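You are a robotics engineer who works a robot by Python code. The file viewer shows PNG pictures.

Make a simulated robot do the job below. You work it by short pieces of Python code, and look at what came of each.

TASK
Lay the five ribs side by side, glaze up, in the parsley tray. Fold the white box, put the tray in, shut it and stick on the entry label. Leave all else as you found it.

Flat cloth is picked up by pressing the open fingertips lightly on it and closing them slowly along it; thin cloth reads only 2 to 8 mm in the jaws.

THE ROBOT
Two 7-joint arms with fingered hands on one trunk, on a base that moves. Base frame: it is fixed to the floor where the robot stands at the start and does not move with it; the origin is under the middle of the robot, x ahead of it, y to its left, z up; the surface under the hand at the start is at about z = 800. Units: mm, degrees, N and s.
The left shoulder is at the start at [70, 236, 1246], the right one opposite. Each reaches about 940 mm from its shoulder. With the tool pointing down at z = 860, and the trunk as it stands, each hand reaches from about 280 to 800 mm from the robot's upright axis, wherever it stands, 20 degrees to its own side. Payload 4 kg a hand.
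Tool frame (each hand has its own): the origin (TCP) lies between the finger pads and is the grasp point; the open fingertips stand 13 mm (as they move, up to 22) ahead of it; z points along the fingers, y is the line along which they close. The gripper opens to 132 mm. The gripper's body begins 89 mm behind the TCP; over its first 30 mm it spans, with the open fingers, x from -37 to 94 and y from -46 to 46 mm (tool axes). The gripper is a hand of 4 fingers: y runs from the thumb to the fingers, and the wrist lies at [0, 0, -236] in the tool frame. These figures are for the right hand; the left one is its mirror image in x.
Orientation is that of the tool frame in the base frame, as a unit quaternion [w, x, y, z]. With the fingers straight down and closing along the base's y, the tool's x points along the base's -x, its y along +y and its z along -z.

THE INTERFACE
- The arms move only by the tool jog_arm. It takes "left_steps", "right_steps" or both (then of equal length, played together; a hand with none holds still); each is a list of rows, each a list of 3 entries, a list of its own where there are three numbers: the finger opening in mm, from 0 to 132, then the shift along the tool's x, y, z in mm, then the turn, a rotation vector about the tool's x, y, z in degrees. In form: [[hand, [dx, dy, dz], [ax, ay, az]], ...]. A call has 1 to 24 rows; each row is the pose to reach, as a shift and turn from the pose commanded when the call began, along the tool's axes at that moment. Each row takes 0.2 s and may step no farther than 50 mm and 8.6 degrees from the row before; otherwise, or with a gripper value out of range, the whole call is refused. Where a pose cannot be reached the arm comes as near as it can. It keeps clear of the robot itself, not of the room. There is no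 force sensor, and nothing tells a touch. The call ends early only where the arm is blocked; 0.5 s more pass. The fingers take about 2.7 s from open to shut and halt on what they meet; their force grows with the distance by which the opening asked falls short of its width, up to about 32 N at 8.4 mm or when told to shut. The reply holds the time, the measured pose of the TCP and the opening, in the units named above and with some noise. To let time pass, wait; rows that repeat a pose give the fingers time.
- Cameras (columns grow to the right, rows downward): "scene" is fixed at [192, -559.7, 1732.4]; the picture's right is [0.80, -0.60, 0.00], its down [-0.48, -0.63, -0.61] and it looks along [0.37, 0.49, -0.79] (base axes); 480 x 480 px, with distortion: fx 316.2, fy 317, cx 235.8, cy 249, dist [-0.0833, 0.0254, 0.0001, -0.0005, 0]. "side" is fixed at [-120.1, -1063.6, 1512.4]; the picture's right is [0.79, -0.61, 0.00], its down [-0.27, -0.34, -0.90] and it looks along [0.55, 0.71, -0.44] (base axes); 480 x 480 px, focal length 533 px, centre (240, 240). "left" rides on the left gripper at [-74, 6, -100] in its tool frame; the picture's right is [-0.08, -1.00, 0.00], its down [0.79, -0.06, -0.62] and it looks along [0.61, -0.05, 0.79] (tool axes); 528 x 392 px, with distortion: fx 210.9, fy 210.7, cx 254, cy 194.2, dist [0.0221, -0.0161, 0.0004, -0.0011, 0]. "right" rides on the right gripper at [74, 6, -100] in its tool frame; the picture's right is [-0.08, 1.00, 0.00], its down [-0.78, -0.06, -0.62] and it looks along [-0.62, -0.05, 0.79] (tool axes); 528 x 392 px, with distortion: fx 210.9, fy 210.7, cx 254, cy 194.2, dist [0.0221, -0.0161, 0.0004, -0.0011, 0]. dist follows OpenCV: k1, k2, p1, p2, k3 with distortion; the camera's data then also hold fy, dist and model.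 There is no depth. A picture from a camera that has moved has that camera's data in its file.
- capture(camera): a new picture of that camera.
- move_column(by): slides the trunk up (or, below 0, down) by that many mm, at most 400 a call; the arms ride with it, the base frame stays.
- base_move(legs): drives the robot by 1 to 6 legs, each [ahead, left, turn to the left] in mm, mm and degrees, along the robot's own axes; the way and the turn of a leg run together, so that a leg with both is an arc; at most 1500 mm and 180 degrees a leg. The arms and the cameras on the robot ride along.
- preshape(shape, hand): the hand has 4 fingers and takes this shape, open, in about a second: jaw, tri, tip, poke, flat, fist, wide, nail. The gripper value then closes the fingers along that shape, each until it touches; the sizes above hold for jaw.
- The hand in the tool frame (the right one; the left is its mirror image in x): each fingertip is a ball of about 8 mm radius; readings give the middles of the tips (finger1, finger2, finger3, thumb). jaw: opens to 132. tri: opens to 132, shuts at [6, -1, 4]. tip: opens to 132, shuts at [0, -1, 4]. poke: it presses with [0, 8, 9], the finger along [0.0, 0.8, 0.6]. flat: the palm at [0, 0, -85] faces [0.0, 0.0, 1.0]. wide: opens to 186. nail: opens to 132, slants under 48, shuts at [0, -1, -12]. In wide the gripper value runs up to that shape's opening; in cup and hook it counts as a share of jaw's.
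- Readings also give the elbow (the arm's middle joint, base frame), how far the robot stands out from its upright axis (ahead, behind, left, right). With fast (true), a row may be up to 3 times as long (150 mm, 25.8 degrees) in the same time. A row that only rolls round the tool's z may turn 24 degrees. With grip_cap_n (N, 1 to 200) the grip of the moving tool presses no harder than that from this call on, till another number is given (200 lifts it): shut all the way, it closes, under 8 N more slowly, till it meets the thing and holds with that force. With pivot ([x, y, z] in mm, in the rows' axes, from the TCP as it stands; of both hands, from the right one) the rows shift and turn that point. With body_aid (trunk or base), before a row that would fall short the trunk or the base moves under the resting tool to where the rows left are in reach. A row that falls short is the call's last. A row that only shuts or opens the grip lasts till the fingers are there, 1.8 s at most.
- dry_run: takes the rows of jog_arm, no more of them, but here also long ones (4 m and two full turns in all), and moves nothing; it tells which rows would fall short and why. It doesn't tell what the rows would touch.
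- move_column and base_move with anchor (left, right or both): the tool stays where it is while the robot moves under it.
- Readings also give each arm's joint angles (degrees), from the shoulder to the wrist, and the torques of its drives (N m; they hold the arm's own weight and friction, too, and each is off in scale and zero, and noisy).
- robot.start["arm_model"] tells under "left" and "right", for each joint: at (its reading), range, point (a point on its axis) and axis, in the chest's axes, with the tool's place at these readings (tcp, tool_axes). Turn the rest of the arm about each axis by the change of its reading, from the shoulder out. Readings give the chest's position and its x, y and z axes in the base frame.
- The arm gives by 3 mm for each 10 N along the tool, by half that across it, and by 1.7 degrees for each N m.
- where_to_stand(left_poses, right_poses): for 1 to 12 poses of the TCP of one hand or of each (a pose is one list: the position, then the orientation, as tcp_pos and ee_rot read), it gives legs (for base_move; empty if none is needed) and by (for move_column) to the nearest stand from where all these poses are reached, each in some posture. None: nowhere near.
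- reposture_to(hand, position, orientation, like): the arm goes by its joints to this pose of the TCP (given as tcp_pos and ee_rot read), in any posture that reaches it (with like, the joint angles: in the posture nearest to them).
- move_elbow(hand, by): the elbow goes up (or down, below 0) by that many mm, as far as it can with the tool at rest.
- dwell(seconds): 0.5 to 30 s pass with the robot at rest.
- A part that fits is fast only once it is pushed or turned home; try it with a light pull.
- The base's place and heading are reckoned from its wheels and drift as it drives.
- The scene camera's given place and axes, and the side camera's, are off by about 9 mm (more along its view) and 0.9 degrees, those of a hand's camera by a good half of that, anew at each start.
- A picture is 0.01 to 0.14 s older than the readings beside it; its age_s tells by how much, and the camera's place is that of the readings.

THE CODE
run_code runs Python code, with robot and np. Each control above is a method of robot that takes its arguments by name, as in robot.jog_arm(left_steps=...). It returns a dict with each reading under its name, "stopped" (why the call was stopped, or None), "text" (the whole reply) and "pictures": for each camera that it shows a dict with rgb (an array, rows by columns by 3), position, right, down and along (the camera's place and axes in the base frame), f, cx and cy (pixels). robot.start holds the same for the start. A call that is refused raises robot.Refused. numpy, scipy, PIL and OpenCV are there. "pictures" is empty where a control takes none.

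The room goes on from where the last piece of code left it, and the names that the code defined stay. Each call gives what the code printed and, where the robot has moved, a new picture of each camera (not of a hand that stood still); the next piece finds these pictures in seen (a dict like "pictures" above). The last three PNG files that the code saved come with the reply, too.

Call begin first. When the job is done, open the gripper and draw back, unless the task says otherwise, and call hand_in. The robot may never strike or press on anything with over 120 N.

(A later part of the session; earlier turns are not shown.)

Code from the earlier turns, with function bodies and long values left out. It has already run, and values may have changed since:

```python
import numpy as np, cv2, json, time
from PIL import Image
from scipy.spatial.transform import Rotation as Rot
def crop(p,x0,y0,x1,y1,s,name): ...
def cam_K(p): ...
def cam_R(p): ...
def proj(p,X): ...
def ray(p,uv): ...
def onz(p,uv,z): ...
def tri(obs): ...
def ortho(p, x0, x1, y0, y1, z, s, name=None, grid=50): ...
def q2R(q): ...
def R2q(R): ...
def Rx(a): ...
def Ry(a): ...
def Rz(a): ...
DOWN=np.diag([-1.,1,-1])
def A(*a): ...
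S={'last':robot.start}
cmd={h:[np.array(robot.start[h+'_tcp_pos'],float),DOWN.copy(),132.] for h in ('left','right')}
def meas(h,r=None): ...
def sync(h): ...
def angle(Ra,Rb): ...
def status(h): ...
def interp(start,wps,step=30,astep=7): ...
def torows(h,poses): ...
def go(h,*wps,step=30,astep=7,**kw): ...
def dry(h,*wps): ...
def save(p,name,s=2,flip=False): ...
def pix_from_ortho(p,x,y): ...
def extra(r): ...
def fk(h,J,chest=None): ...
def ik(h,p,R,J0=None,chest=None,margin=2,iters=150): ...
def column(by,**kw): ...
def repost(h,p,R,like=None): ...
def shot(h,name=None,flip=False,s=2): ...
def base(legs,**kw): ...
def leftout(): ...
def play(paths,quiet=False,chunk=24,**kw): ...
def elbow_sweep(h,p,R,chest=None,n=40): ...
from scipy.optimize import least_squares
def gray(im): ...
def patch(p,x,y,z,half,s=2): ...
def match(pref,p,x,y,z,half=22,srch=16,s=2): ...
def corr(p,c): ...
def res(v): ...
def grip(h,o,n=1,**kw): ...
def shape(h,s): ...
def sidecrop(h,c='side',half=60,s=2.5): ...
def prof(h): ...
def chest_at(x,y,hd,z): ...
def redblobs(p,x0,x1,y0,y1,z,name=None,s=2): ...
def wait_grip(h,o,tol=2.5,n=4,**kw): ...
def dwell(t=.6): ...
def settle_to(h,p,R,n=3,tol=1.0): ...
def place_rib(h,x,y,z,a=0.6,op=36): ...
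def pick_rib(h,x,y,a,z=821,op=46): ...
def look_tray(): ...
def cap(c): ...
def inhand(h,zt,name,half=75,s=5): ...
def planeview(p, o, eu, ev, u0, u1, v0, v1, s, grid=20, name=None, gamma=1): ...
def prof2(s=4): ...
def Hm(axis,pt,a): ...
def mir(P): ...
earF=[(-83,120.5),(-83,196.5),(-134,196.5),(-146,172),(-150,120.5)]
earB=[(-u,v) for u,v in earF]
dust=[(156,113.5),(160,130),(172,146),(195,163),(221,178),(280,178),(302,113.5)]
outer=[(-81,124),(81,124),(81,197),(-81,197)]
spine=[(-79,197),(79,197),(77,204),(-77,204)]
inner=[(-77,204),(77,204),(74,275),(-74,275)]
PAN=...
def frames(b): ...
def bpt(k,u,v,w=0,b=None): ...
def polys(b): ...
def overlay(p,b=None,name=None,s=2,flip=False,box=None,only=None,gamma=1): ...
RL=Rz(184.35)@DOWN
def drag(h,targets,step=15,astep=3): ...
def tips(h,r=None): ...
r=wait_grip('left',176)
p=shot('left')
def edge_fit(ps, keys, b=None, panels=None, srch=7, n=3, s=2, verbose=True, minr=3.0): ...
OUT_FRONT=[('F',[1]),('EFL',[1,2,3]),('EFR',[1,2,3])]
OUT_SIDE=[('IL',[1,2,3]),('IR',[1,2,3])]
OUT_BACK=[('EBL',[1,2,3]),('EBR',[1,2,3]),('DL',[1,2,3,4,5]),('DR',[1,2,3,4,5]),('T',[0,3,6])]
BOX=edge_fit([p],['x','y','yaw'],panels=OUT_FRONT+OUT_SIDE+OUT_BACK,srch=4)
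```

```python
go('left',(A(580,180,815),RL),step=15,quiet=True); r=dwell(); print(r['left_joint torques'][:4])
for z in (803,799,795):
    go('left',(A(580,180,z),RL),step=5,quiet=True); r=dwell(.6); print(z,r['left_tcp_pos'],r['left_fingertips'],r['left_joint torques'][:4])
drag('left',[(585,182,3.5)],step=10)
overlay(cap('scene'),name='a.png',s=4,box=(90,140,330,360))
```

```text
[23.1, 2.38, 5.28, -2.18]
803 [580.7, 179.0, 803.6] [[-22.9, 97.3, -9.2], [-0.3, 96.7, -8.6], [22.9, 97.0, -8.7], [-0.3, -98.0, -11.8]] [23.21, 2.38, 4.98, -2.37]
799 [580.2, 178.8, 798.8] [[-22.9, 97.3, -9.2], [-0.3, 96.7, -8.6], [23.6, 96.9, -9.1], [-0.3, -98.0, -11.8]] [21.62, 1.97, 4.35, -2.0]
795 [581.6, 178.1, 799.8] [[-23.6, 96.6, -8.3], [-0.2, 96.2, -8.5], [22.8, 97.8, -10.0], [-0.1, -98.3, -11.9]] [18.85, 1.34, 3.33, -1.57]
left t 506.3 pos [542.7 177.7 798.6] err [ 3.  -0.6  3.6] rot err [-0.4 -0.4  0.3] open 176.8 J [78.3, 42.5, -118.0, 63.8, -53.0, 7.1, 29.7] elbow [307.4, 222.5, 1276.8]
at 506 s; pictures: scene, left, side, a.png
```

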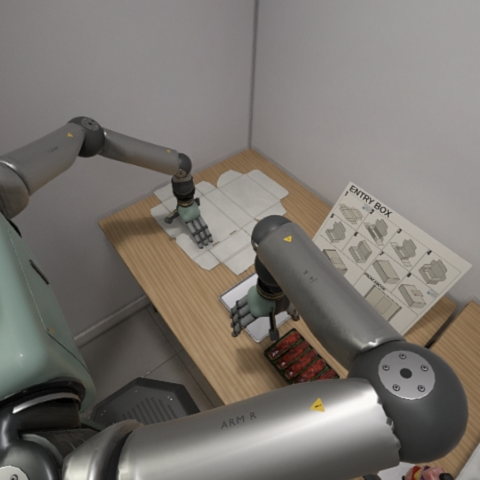

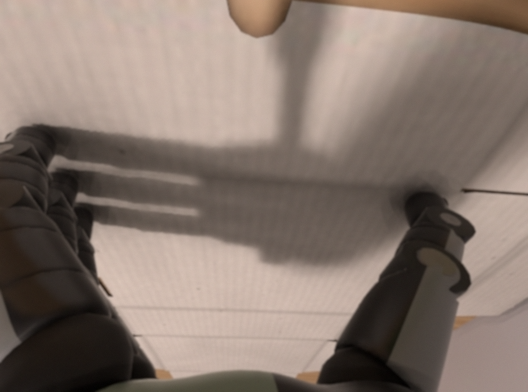

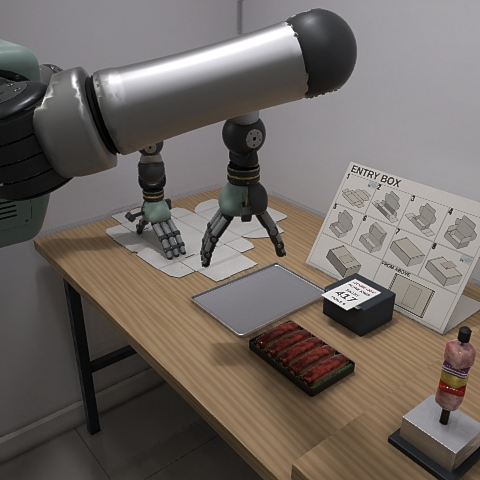

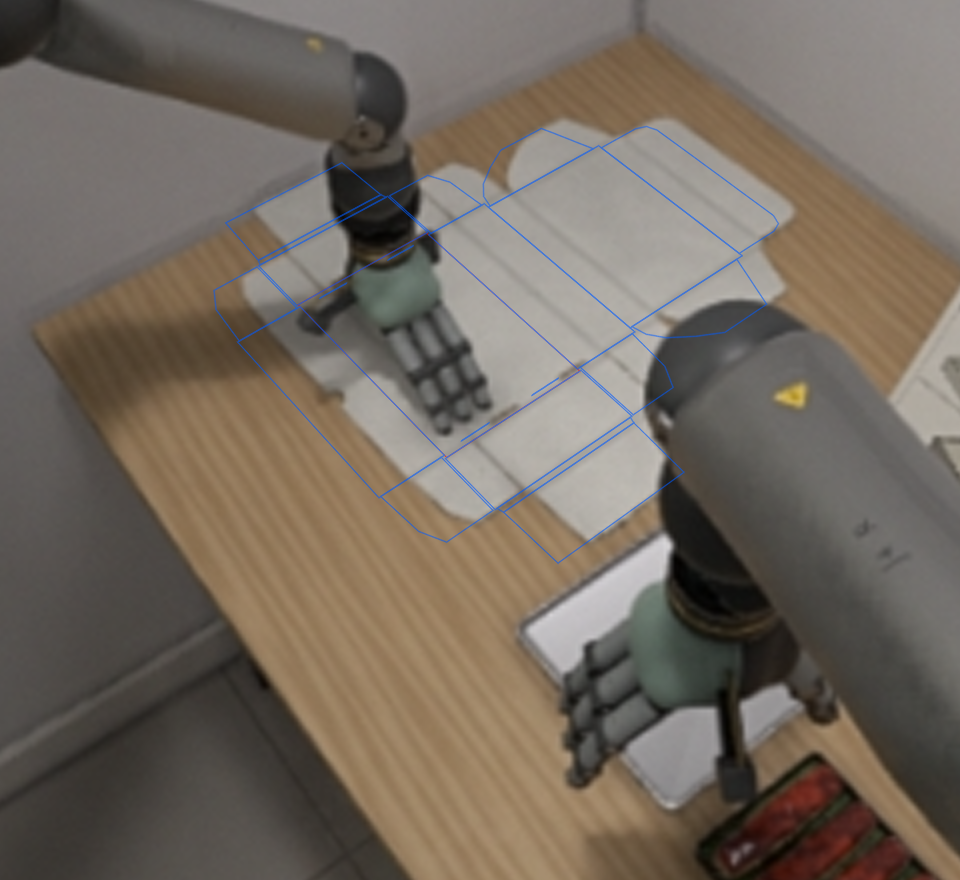

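```python
go('left',(cmd['left'][0]+A(0,0,15),None),step=6,quiet=True)
go('left',(A(540,178,930),RL),quiet=True); wait_grip('left',132); shape('left','nail'); dwell()
BOX.update(x=620,y=183,yaw=4.3)
BOX=edge_fit([cap('scene')],['x','y','yaw'],panels=OUT_FRONT+OUT_SIDE+OUT_BACK)
p=shot('left'); BOX=edge_fit([p],['x','y','yaw'],panels=OUT_FRONT+OUT_SIDE+OUT_BACK,srch=4)
def Rbox(): return Rz(BOX['yaw'])
RN=Rbox()@Ry(-4)@Rz(270)@DOWN
print(RN.round(2))
NAIL_T=A(0,-29.5,-2.5)
e=bpt('base',-152-10,-45); e[2]=830
go('left',(e-RN@NAIL_T+A(0,0,50),RN,48),quiet=True); wait_grip('left',48); print(S['last']['left_fingertips'])
go('left',(e-RN@NAIL_T,RN),quiet=True); 
for z in (812,805,802,800,798):
    e[2]=z; go('left',(e-RN@NAIL_T,RN),step=8,quiet=True); r=dwell(); print(z,(meas('left')[0]+meas('left')[1]@NAIL_T).round(1),r['left_fingertips'][1::2],r['left_joint torques'][:4])
shot('left','a.png',True)
```

```text
{'x': 617.3, 'y': 183.7, 'yaw': 3.5} 167 inl 124
{'x': 615.3, 'y': 185.4, 'yaw': 3.8} 153 inl 103
[[-0.07  1.    0.07]
 [ 1.    0.07  0.  ]
 [ 0.    0.07 -1.  ]]
[[-23.1, 101.4, -10.9], [-0.9, 32.4, -9.6], [22.7, 103.2, -12.3], [0.5, -33.2, -11.9]]
812 [456.7 129.9 812.6] [[-0.9, 32.4, -9.6], [0.5, -33.2, -11.9]] [18.34, 4.07, 8.0, 0.96]
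805 [456.8 128.5 806. ] [[-0.9, 32.4, -9.6], [0.5, -33.2, -11.9]] [18.75, 3.96, 7.96, 0.77]
802 [456.  129.6 802. ] [[-0.9, 32.4, -9.6], [0.5, -33.2, -11.9]] [17.87, 4.16, 7.92, 0.92]
800 [457.8 129.2 799.3] [[-0.9, 32.4, -9.6], [0.5, -33.2, -11.9]] [18.44, 4.27, 7.78, 0.96]
798 [455.6 127.7 800.1] [[-0.9, 32.4, -9.6], [0.5, -33.2, -11.9]] [17.76, 2.82, 7.15, 0.73]
at 523 s; pictures: scene, left, side, a.png
```

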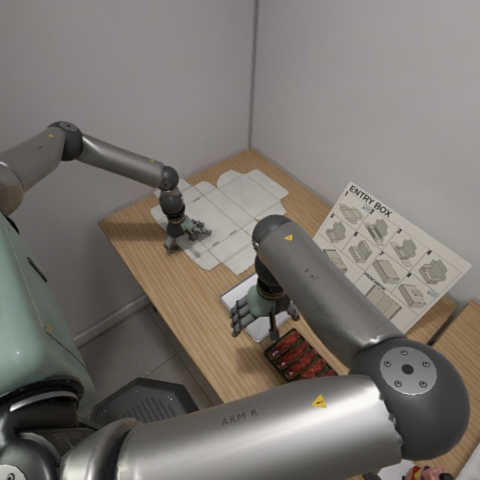

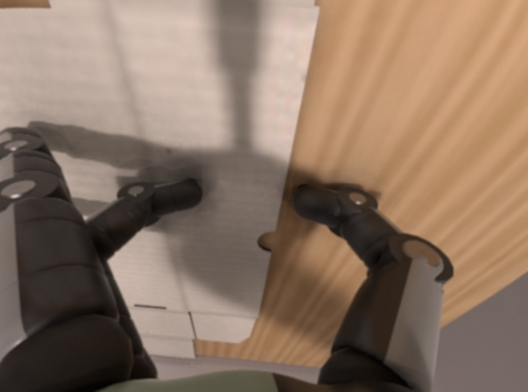

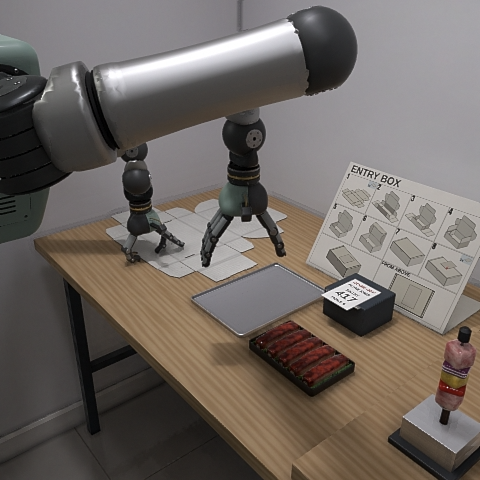

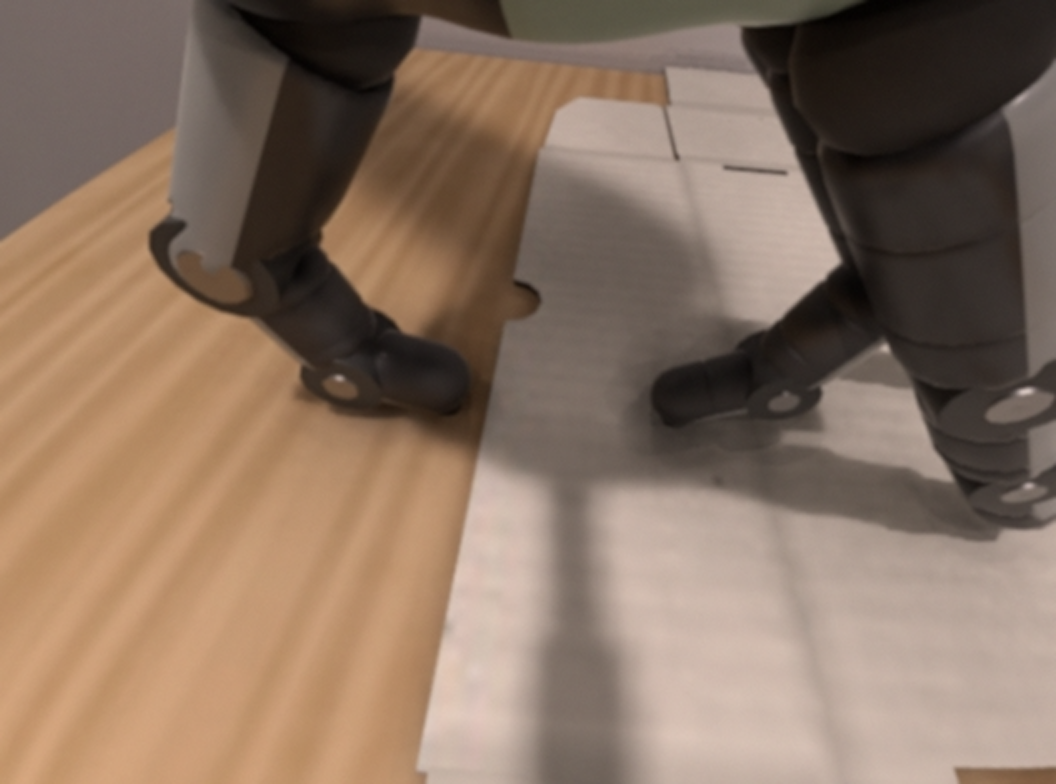

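```python
eu=Rbox()[:,0]; ims=[]
def handcrop(h,box=(130,100,400,300),s=3,flip=True,gamma=1):
    p=shot(h); im=p['rgb'][box[1]:box[3],box[0]:box[2]]
    if flip: im=im[::-1,::-1]
    if gamma!=1: im=(255*(im/255.)**gamma).astype(np.uint8)
    return cv2.resize(np.ascontiguousarray(im),None,fx=s,fy=s,interpolation=cv2.INTER_CUBIC)
def tile(ims,name,n=2):
    while len(ims)%n: ims=ims+[np.zeros_like(ims[0])]
    Image.fromarray(np.vstack([np.hstack(ims[i:i+n]) for i in range(0,len(ims),n)])).save(name)
go('left',(cmd['left'][0]+A(0,0,-1),None),quiet=True)
for d in (10,4,4):
    go('left',(cmd['left'][0]+eu*d,None),step=2,quiet=True); r=dwell(); print((meas('left')[0]+meas('left')[1]@NAIL_T).round(1),r['left_fingertips'][1::2],r['left_joint torques'][:4]); ims.append(handcrop('left',s=2.5))
go('left',(cmd['left'][0]+eu*2+A(0,0,12),None),step=2,quiet=True); dwell(); ims.append(handcrop('left',s=2.5))
tile(ims,'a.png')
b=edge_fit([cap('scene')],['x','y','yaw'],panels=OUT_SIDE+OUT_BACK)
```

```text
[465.  129.  802.1] [[-0.9, 32.4, -9.6], [-0.1, -33.9, -10.9]] [17.88, 2.78, 7.09, -0.31]
[467.9 130.5 800.1] [[-0.9, 32.4, -9.6], [-0.9, -32.9, -11.1]] [17.68, 3.86, 7.21, 0.28]
[474.1 129.9 801.5] [[-0.9, 32.4, -9.6], [-0.9, -32.9, -11.1]] [17.74, 3.22, 7.2, -0.2]
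{'x': 628.0, 'y': 184.7, 'yaw': 4.1} 121 inl 93
at 531 s; pictures: scene, left, side, a.png
```

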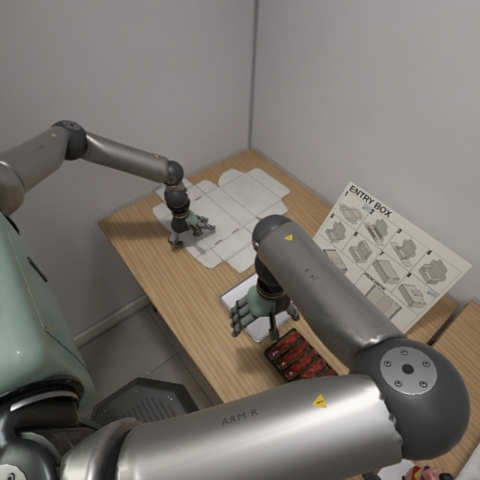

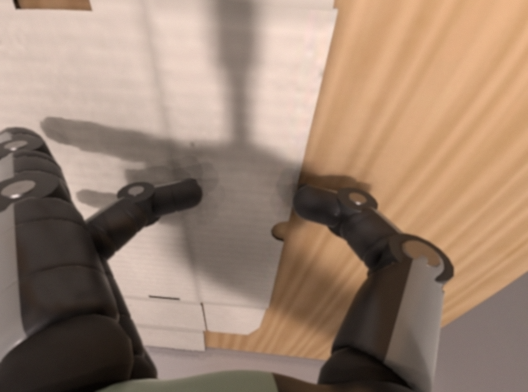

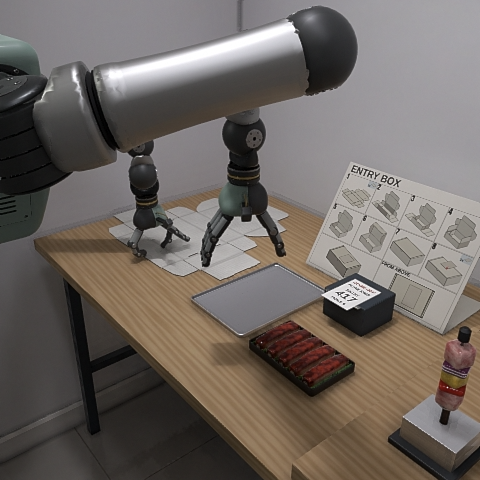

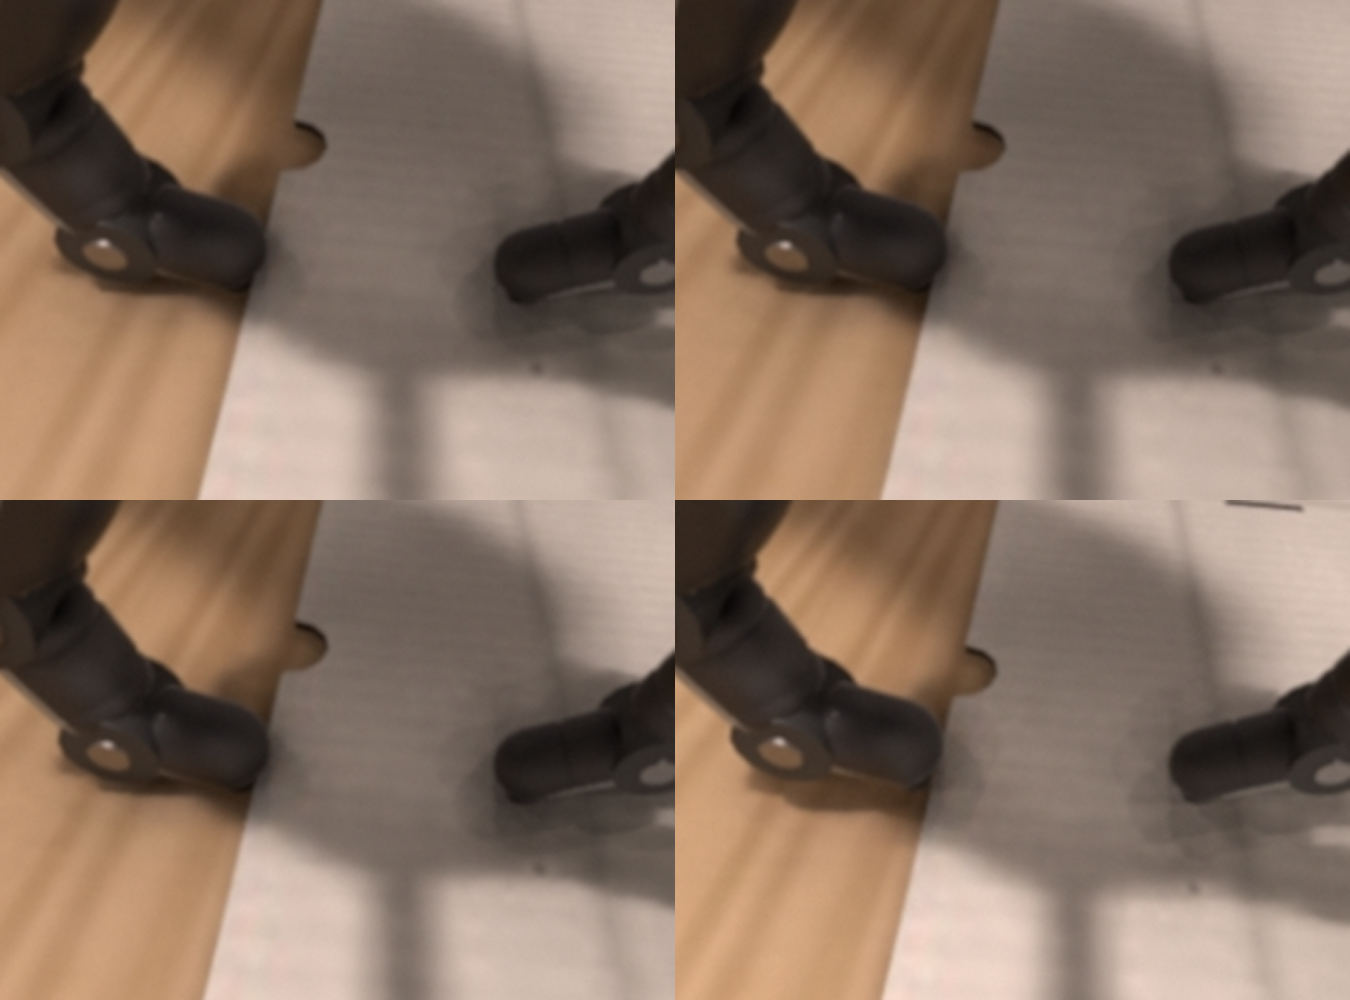

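```python
BOX=b
go('left',(cmd['left'][0]+A(-10,0,20),None),step=8,quiet=True); go('left',(A(520,80,980),Rz(180)@DOWN,132),quiet=True); wait_grip('left',132); shape('left','jaw')
go('right',(A(420,-420,1060),Rz(40)@DOWN),quiet=True)
column(-65)
RD=Rbox()@Ry(2.3)@Rz(90)@DOWN; print(RD.round(3))
TH=A(0,-59,3.7)
t=bpt('base',77+14,-238); t[2]=900
go('left',(t-RD@TH,RD,100),quiet=True); wait_grip('left',100); dwell(); print(S['last']['left_fingertips'])
p=shot('left'); BOX=edge_fit([p],['x','y','yaw'],panels=OUT_FRONT+OUT_SIDE+OUT_BACK,srch=5)
t=bpt('base',77+14,-238)
for z in (830,814,810,808,806):
    t[2]=z; go('left',(t-RD@TH,RD),step=12,quiet=True); r=dwell(); print(z,tips('left').round(1)[[1,3]],r['left_joint torques'][:4])
shot('left','a.png',True)
```

```text
[] None [-25.0, -226.8, 1290.4] [-768.0, 172.0]
[[ 0.072 -0.997 -0.04 ]
 [-0.997 -0.072 -0.003]
 [ 0.     0.04  -0.999]]
[[-23.2, 58.2, 7.0], [-0.4, 57.4, 5.5], [22.5, 58.4, 5.0], [0.0, -59.8, 3.6]]
{'x': 625.1, 'y': 186.0, 'yaw': 4.6} 54 inl 31
NOTE ['left hand out of reach, approached as far as the arm can: row 6 (row 6: joint 3 at its end (1 is at the shoulder); short by 12.0 mm and 0.0 degrees)']
STOPPED None
left t 549.2 pos [676.3 -48.6 848.9] err [-0.1 -0.5 12.8] rot err [-0.2  0.   0. ] open 100.5 J [85.0, -3.1, -144.3, 22.7, -58.1, 46.8, -44.5] elbow [380.4, -28.1, 1233.1]
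Traceback (most recent call last):
  File "code60", line 13, in <module>
    t[2]=z; go('left',(t-RD@TH,RD),step=12,quiet=True); r=dwell(); print(z,tips('left').round(1)[[1,3]],r['left_joint torques'][:4])
            ~~^^^^^^^^^^^^^^^^^^^^^^^^^^^^^^^^^^^^^^^^
  File "code3", line 47, in go
    def go(h,*wps,step=30,astep=7,**kw): return play({h:interp(cmd[h],wps,step,astep)},**kw)
                                                ~~~~^^^^^^^^^^^^^^^^^^^^^^^^^^^^^^^^^^^^^^^^
  File "code11", line 30, in play
    raise RuntimeError('stopped')
RuntimeError: stopped
at 549 s; pictures: scene, right, left, side
```

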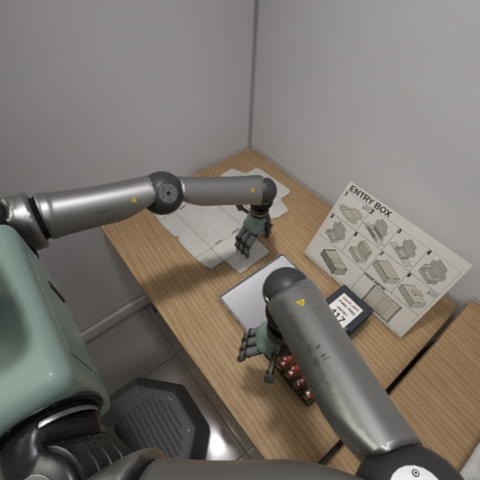

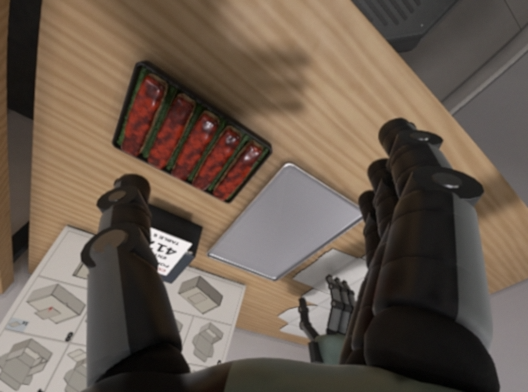

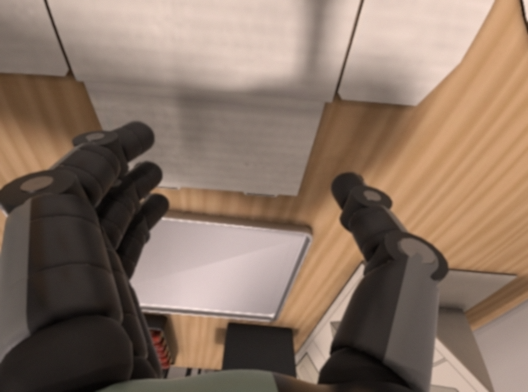

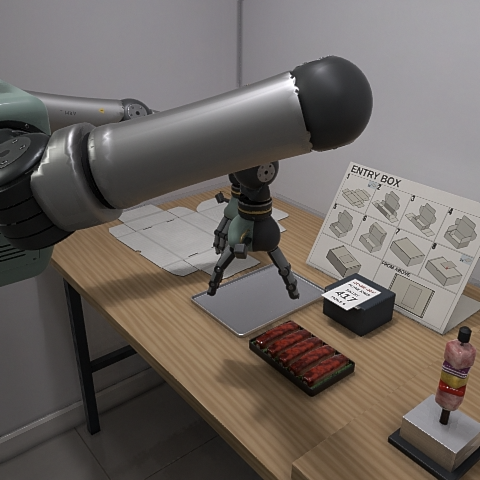

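```python
go('left',(cmd['left'][0]+A(-10,0,25),None),quiet=True)
base([[50,60,0]],anchor='left')
dwell(); p=shot('left'); overlay(p,name='b.png',flip=True)
BOX=edge_fit([p],['x','y','yaw'],panels=OUT_FRONT+OUT_SIDE+OUT_BACK,srch=6)
RD=Rbox()@Ry(2.3)@Rz(90)@DOWN
t=bpt('base',77+15,-238)
for z in (830,814,810,808,806):
    t[2]=z; go('left',(t-RD@TH,RD),step=12,quiet=True); r=dwell(); print(z,tips('left').round(1)[[1,3]].tolist(),r['left_joint torques'][:4])
shot('left','a.png',True)
```

```text
[] None [22.6, -168.6, 0.1] [724.0, 288.0, 346.0, 519.0]
{'x': 626.7, 'y': 187.6, 'yaw': 4.4} 45 inl 25
830 [[623.6, -51.6, 832.1], [740.4, -43.2, 829.3]] [26.58, 0.63, 4.66, -3.28]
814 [[624.2, -51.2, 814.6], [741.0, -42.8, 811.8]] [26.37, 0.31, 4.37, -3.18]
810 [[622.8, -52.1, 812.9], [739.6, -43.7, 810.1]] [25.8, 0.38, 3.94, -3.48]
808 [[624.6, -51.5, 811.3], [741.5, -43.1, 809.1]] [25.03, 0.25, 4.41, -2.81]
806 [[623.5, -52.7, 811.7], [741.0, -43.8, 808.8]] [22.18, 0.07, 3.77, -2.25]
at 560 s; pictures: scene, right, left, side, b.png, a.png
```

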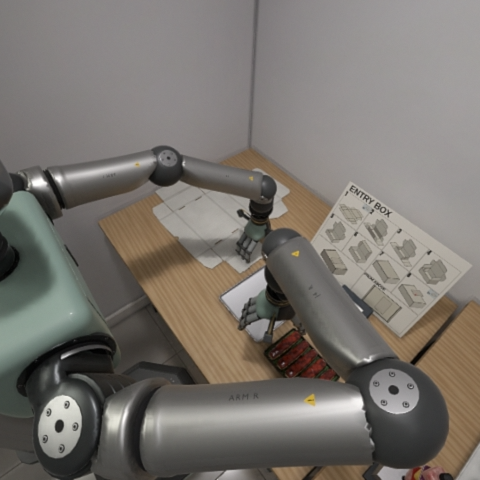

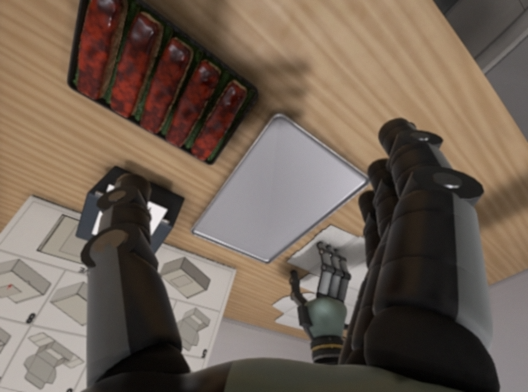

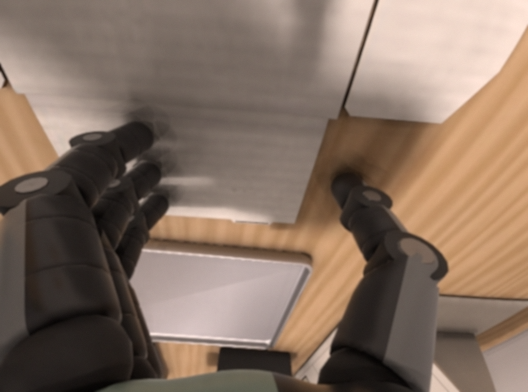

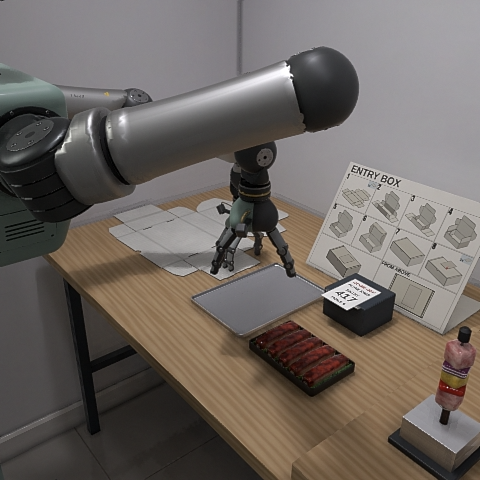

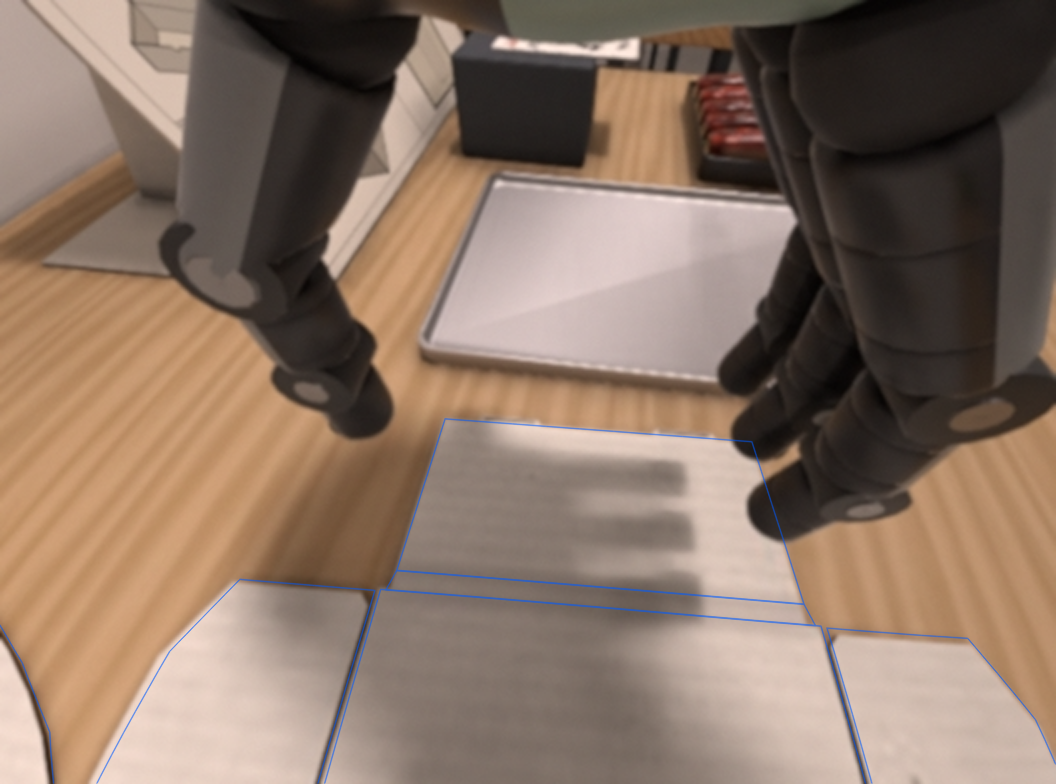

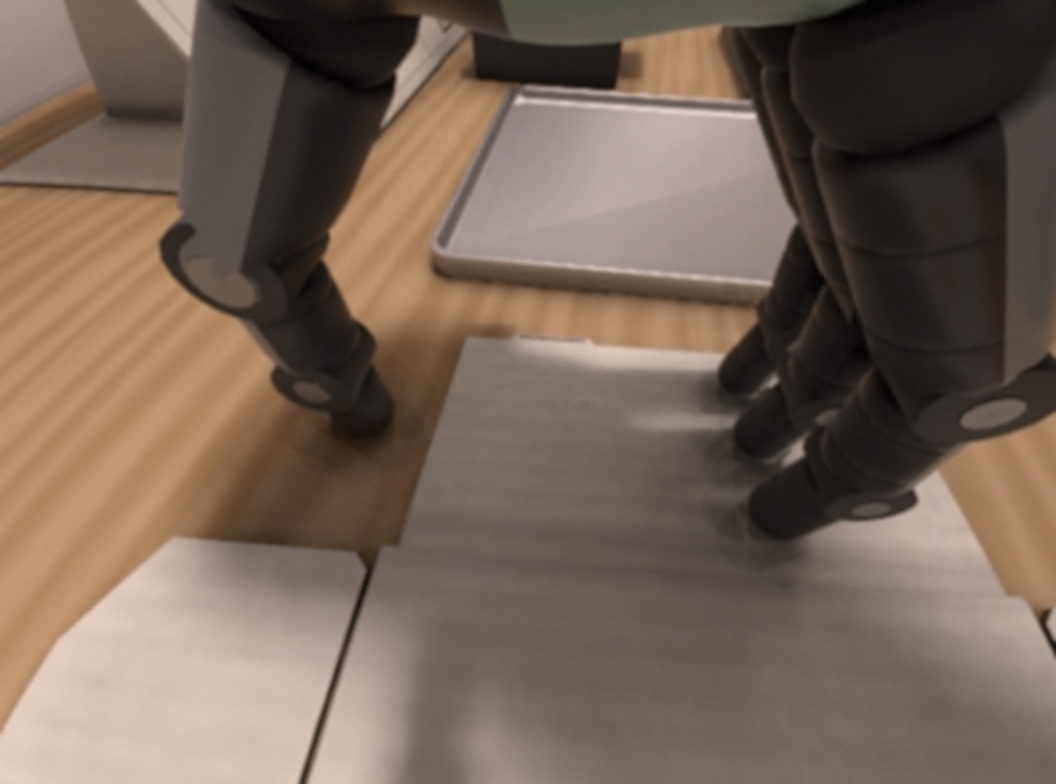

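```python
eu=Rbox()[:,0]
go('left',(cmd['left'][0]-eu*70,None),step=7); r=dwell(); print(r['left_joint torques'][:4],r['left_fingertips'])
b=dict(BOX); b['x']-=58; b['y']-=4
b=edge_fit([cap('scene')],['x','y','yaw'],b,panels=OUT_FRONT+OUT_SIDE+OUT_BACK,srch=8)
overlay(cap('scene'),b,name='a.png',s=4,box=(90,140,330,360))
```

```text
left t 562.6 pos [611.2 -51.3 814.7] err [2.8 1.2 2.6] rot err [-0.1 -0.5 -0.3] open 99.5 J [86.4, 14.2, -116.1, 68.5, -64.1, 7.7, -29.5] elbow [431.8, 126.8, 1251.0]
[19.22, 0.5, 5.23, -0.2] [[-22.5, 57.6, 4.7], [0.2, 57.3, 4.9], [22.5, 58.4, 5.0], [0.2, -58.7, 3.6]]
{'x': 585.3, 'y': 182.0, 'yaw': 1.5} 175 inl 137
at 563 s; pictures: scene, left, side, a.png
```

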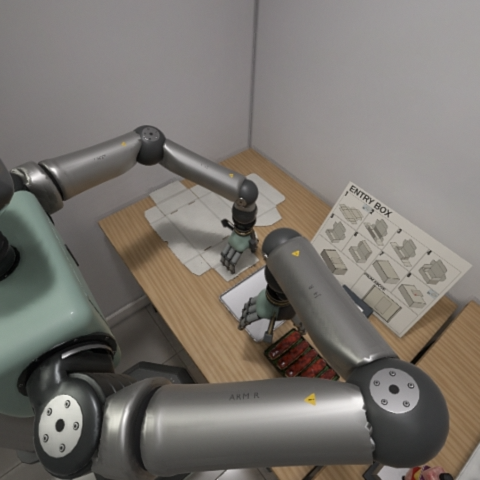

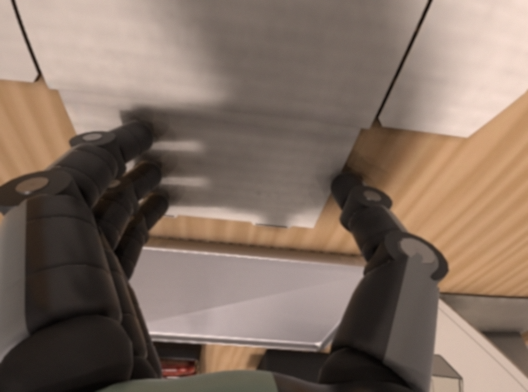

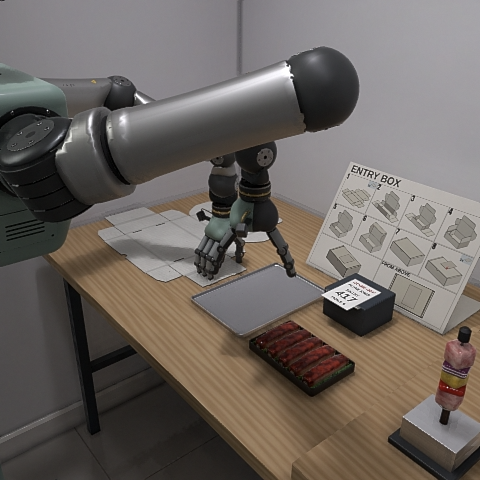

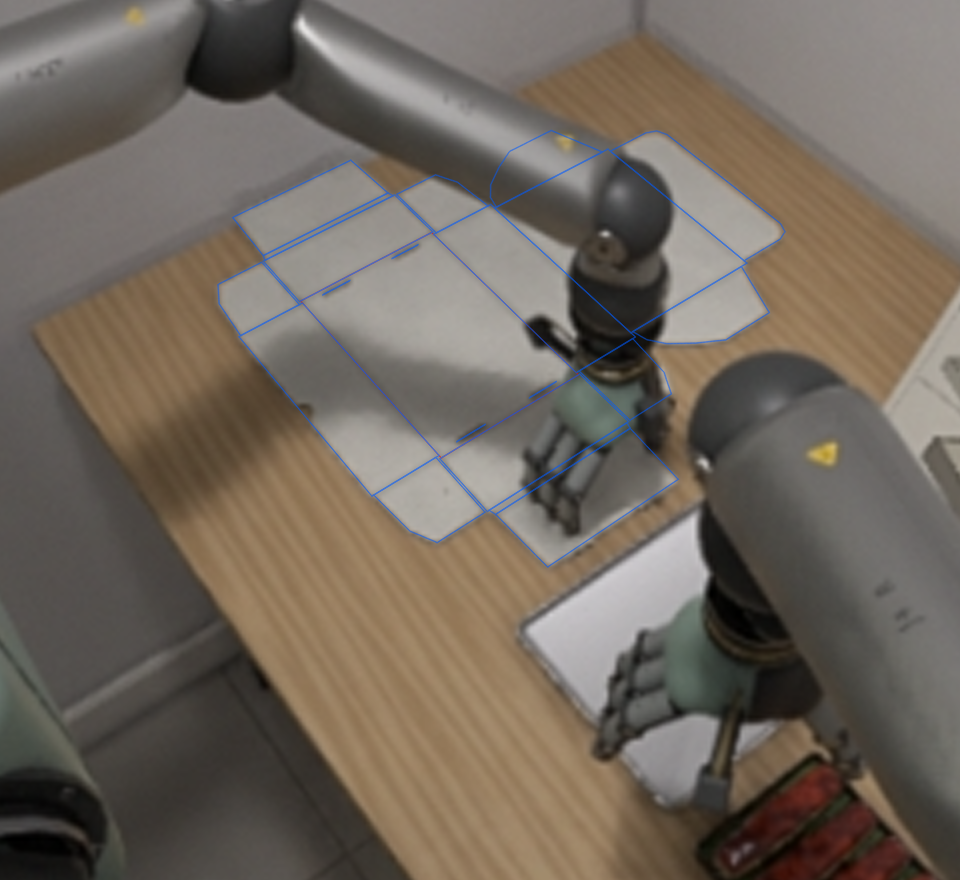

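```python
BOX=b
ALLOUT=OUT_FRONT+OUT_SIDE+OUT_BACK
def pull(dx,dy,dyaw,guess):
    global BOX
    th=cmd['left'][0]+cmd['left'][1]@TH; R=Rz(dyaw)@cmd['left'][1]
    go('left',(th+A(dx,dy,0)-R@TH,R),step=7,quiet=True); r=dwell()
    b=dict(BOX); b['x']+=guess[0]; b['y']+=guess[1]; b['yaw']+=guess[2]
    BOX=edge_fit([cap('scene')],['x','y','yaw'],b,panels=ALLOUT,srch=7); print(r['left_tcp_pos'],r['left_joint torques'][:4],r['left_elbow'])
pull(-60,0,4,(-56,0,-1))
pull(-60,0,4,(-56,0,-1))
overlay(cap('scene'),name='a.png',s=4,box=(90,140,330,360))
```

```text
{'x': 548.6, 'y': 188.5, 'yaw': -4.5} 181 inl 132
[550.9, -57.0, 816.1] [18.9, 0.03, 5.99, 1.1] [427.4, 166.4, 1249.9]
{'x': 520.0, 'y': 196.0, 'yaw': -12.1} 186 inl 127
[491.0, -59.4, 815.9] [16.75, 0.6, 5.42, 1.61] [415.6, 186.1, 1246.3]
at 569 s; pictures: scene, left, side, a.png
```

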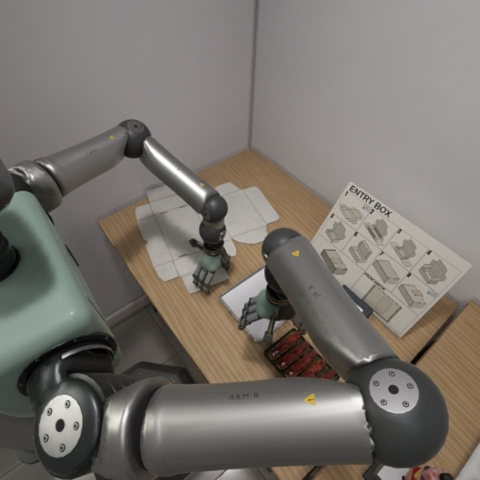

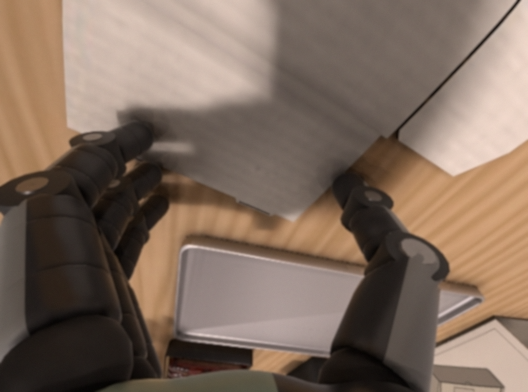

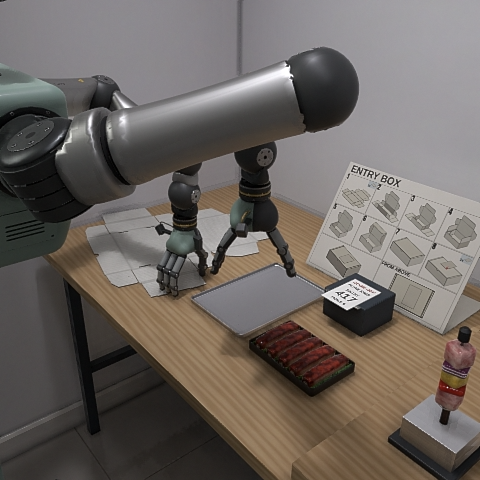

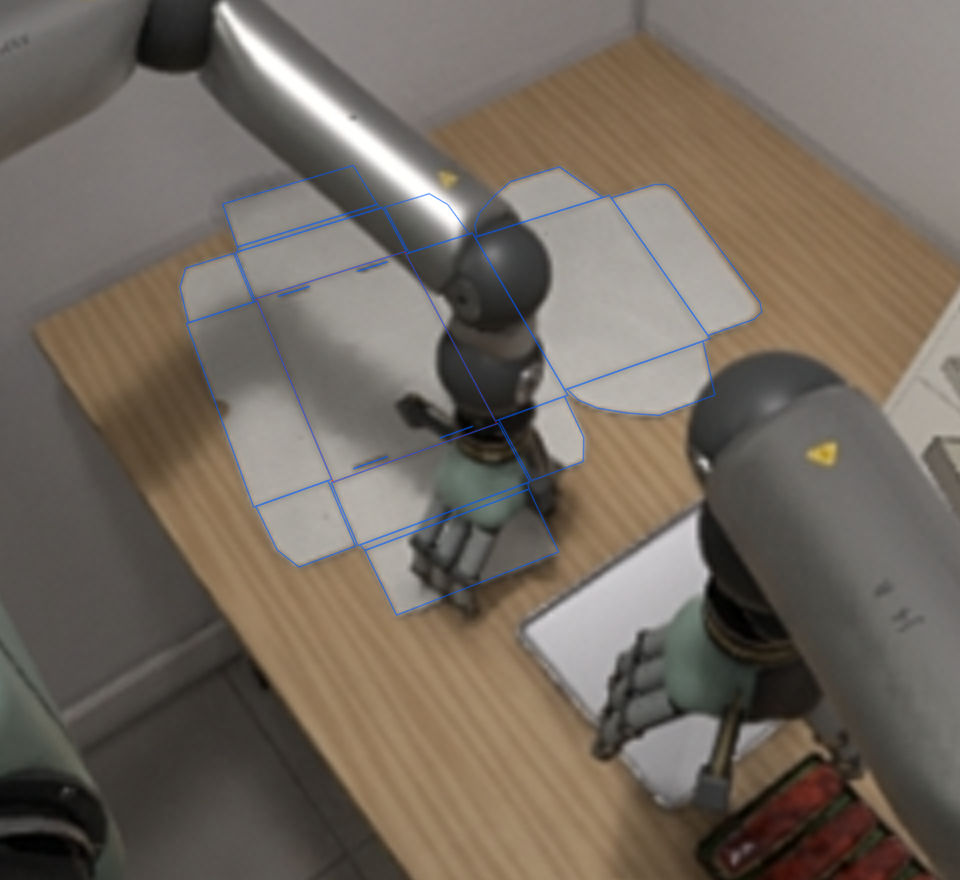

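```python
go('left',(cmd['left'][0]+A(4,0,15),None),step=6,quiet=True); go('left',(cmd['left'][0]+A(0,0,60),None),quiet=True)
def thumbR(yaw,tilt=8): return Rz(yaw)@Ry(tilt)@Rz(90)@DOWN
RD=thumbR(-5)
t=bpt('base',164,160); t[2]=880; print(t)
go('left',(t-RD@TH,RD,100)); dwell()
p=shot('left'); BOX=edge_fit([p],['x','y','yaw'],panels=ALLOUT,srch=5); t=bpt('base',163,160)
for z in (830,814,806.5):
    t[2]=z; go('left',(t-RD@TH,RD),step=12,quiet=True); r=dwell(); print(z,tips('left').round(1)[[1,3]].tolist(),r['left_joint torques'][:4])
shot('left','a.png',True)
pull(-40,-3,0,(-18,-2,5))
pull(-45,-5,0,(-24,-2,7))
overlay(cap('scene'),name='b.png',s=4,box=(90,140,330,360))
```

```text
[713.86011167 318.23648022 880.        ]
NOTE ['left hand out of reach, approached as far as the arm can: row 3 (row 3: joint 3 at its end (1 is at the shoulder); short by 12.0 mm and 1.0 degrees)']
STOPPED None
left t 577.1 pos [652.9 313.7 892.4] err [-3.3 -9.6  0.5] rot err [ 0.1 -0.4  0.3] open 98.1 J [90.7, 25.2, -143.8, 29.1, -67.7, 46.0, -84.6] elbow [408.4, 200.0, 1266.5]
Traceback (most recent call last):
  File "code64", line 6, in <module>
    go('left',(t-RD@TH,RD,100)); dwell()
    ~~^^^^^^^^^^^^^^^^^^^^^^^^^
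  File "code3", line 47, in go
    def go(h,*wps,step=30,astep=7,**kw): return play({h:interp(cmd[h],wps,step,astep)},**kw)
                                                ~~~~^^^^^^^^^^^^^^^^^^^^^^^^^^^^^^^^^^^^^^^^
  File "code11", line 30, in play
    raise RuntimeError('stopped')
RuntimeError: stopped
at 577 s; pictures: scene, left, side
```

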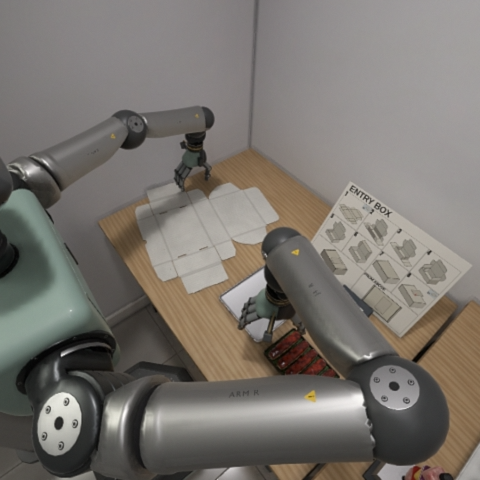

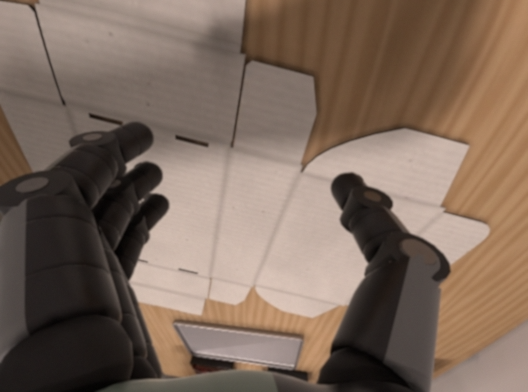

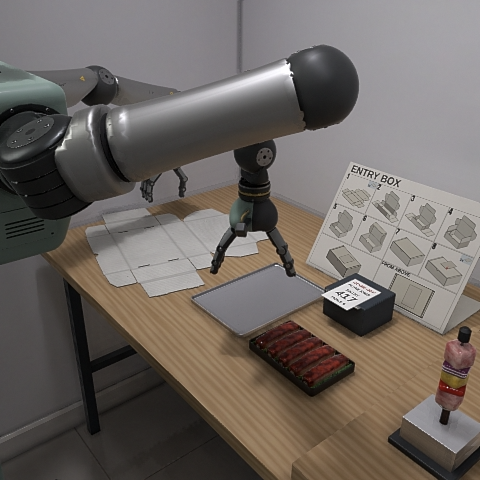

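```python
TH=A(0,-75,3.7); RD=thumbR(-5,3.5)
t=bpt('base',164,160); t[2]=900
go('left',(t-RD@TH-A(15,5,0),RD,132)); column(-40); t[2]=850; go('left',(t-RD@TH,RD,132)); dwell()
p=shot('left'); BOX=edge_fit([p],['x','y','yaw'],panels=ALLOUT,srch=5); t=bpt('base',163,160)
for z in (830,814,806.5):
    t[2]=z; go('left',(t-RD@TH,RD),step=12,quiet=True); r=dwell(); print(z,tips('left').round(1)[[1,3]].tolist(),r['left_joint torques'][:4])
shot('left','a.png',True)
pull(-40,-3,0,(-18,-2,5))
pull(-45,-5,0,(-24,-2,7))
overlay(cap('scene'),name='b.png',s=4,box=(90,140,330,360))
```

```text
left t 578.4 pos [622.1 319.  909.4] err [-2.4 -0.7  1.1] rot err [-0.1  0.1  0.3] open 131.8 J [98.2, 42.7, -126.8, 55.4, -70.2, 22.9, -80.7] elbow [360.2, 286.0, 1312.5]
[] None [26.2, -166.3, 1252.0] [-731.0, 209.0]
left t 581.1 pos [640.8 324.5 859.4] err [ 1.3 -0.2  1.1] rot err [-0.  -0.1 -0.2] open 131.8 J [95.1, 37.1, -129.9, 45.2, -68.6, 28.4, -84.1] elbow [380.2, 258.8, 1257.6]
{'x': 516.2, 'y': 195.8, 'yaw': -12.6} 100 inl 79
830 [[564.4, 329.7, 839.2], [713.6, 316.5, 831.3]] [23.69, -0.25, 4.37, -3.9]
814 [[564.8, 329.5, 822.2], [714.0, 316.3, 814.3]] [24.28, 0.24, 4.19, -3.58]
806.5 [[563.8, 328.5, 815.7], [713.0, 315.3, 808.2]] [22.42, 0.69, 4.16, -3.35]
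{'x': 499.4, 'y': 186.3, 'yaw': -8.9} 187 inl 144
[599.4, 319.6, 817.7] [20.45, 0.36, 5.44, -2.25] [347.5, 301.3, 1241.3]
{'x': 467.3, 'y': 167.2, 'yaw': -2.1} 189 inl 158
[552.4, 316.0, 815.1] [17.59, -0.4, 6.48, -1.81] [306.1, 342.7, 1248.4]
at 590 s; pictures: scene, right, left, side, a.png, b.png
```

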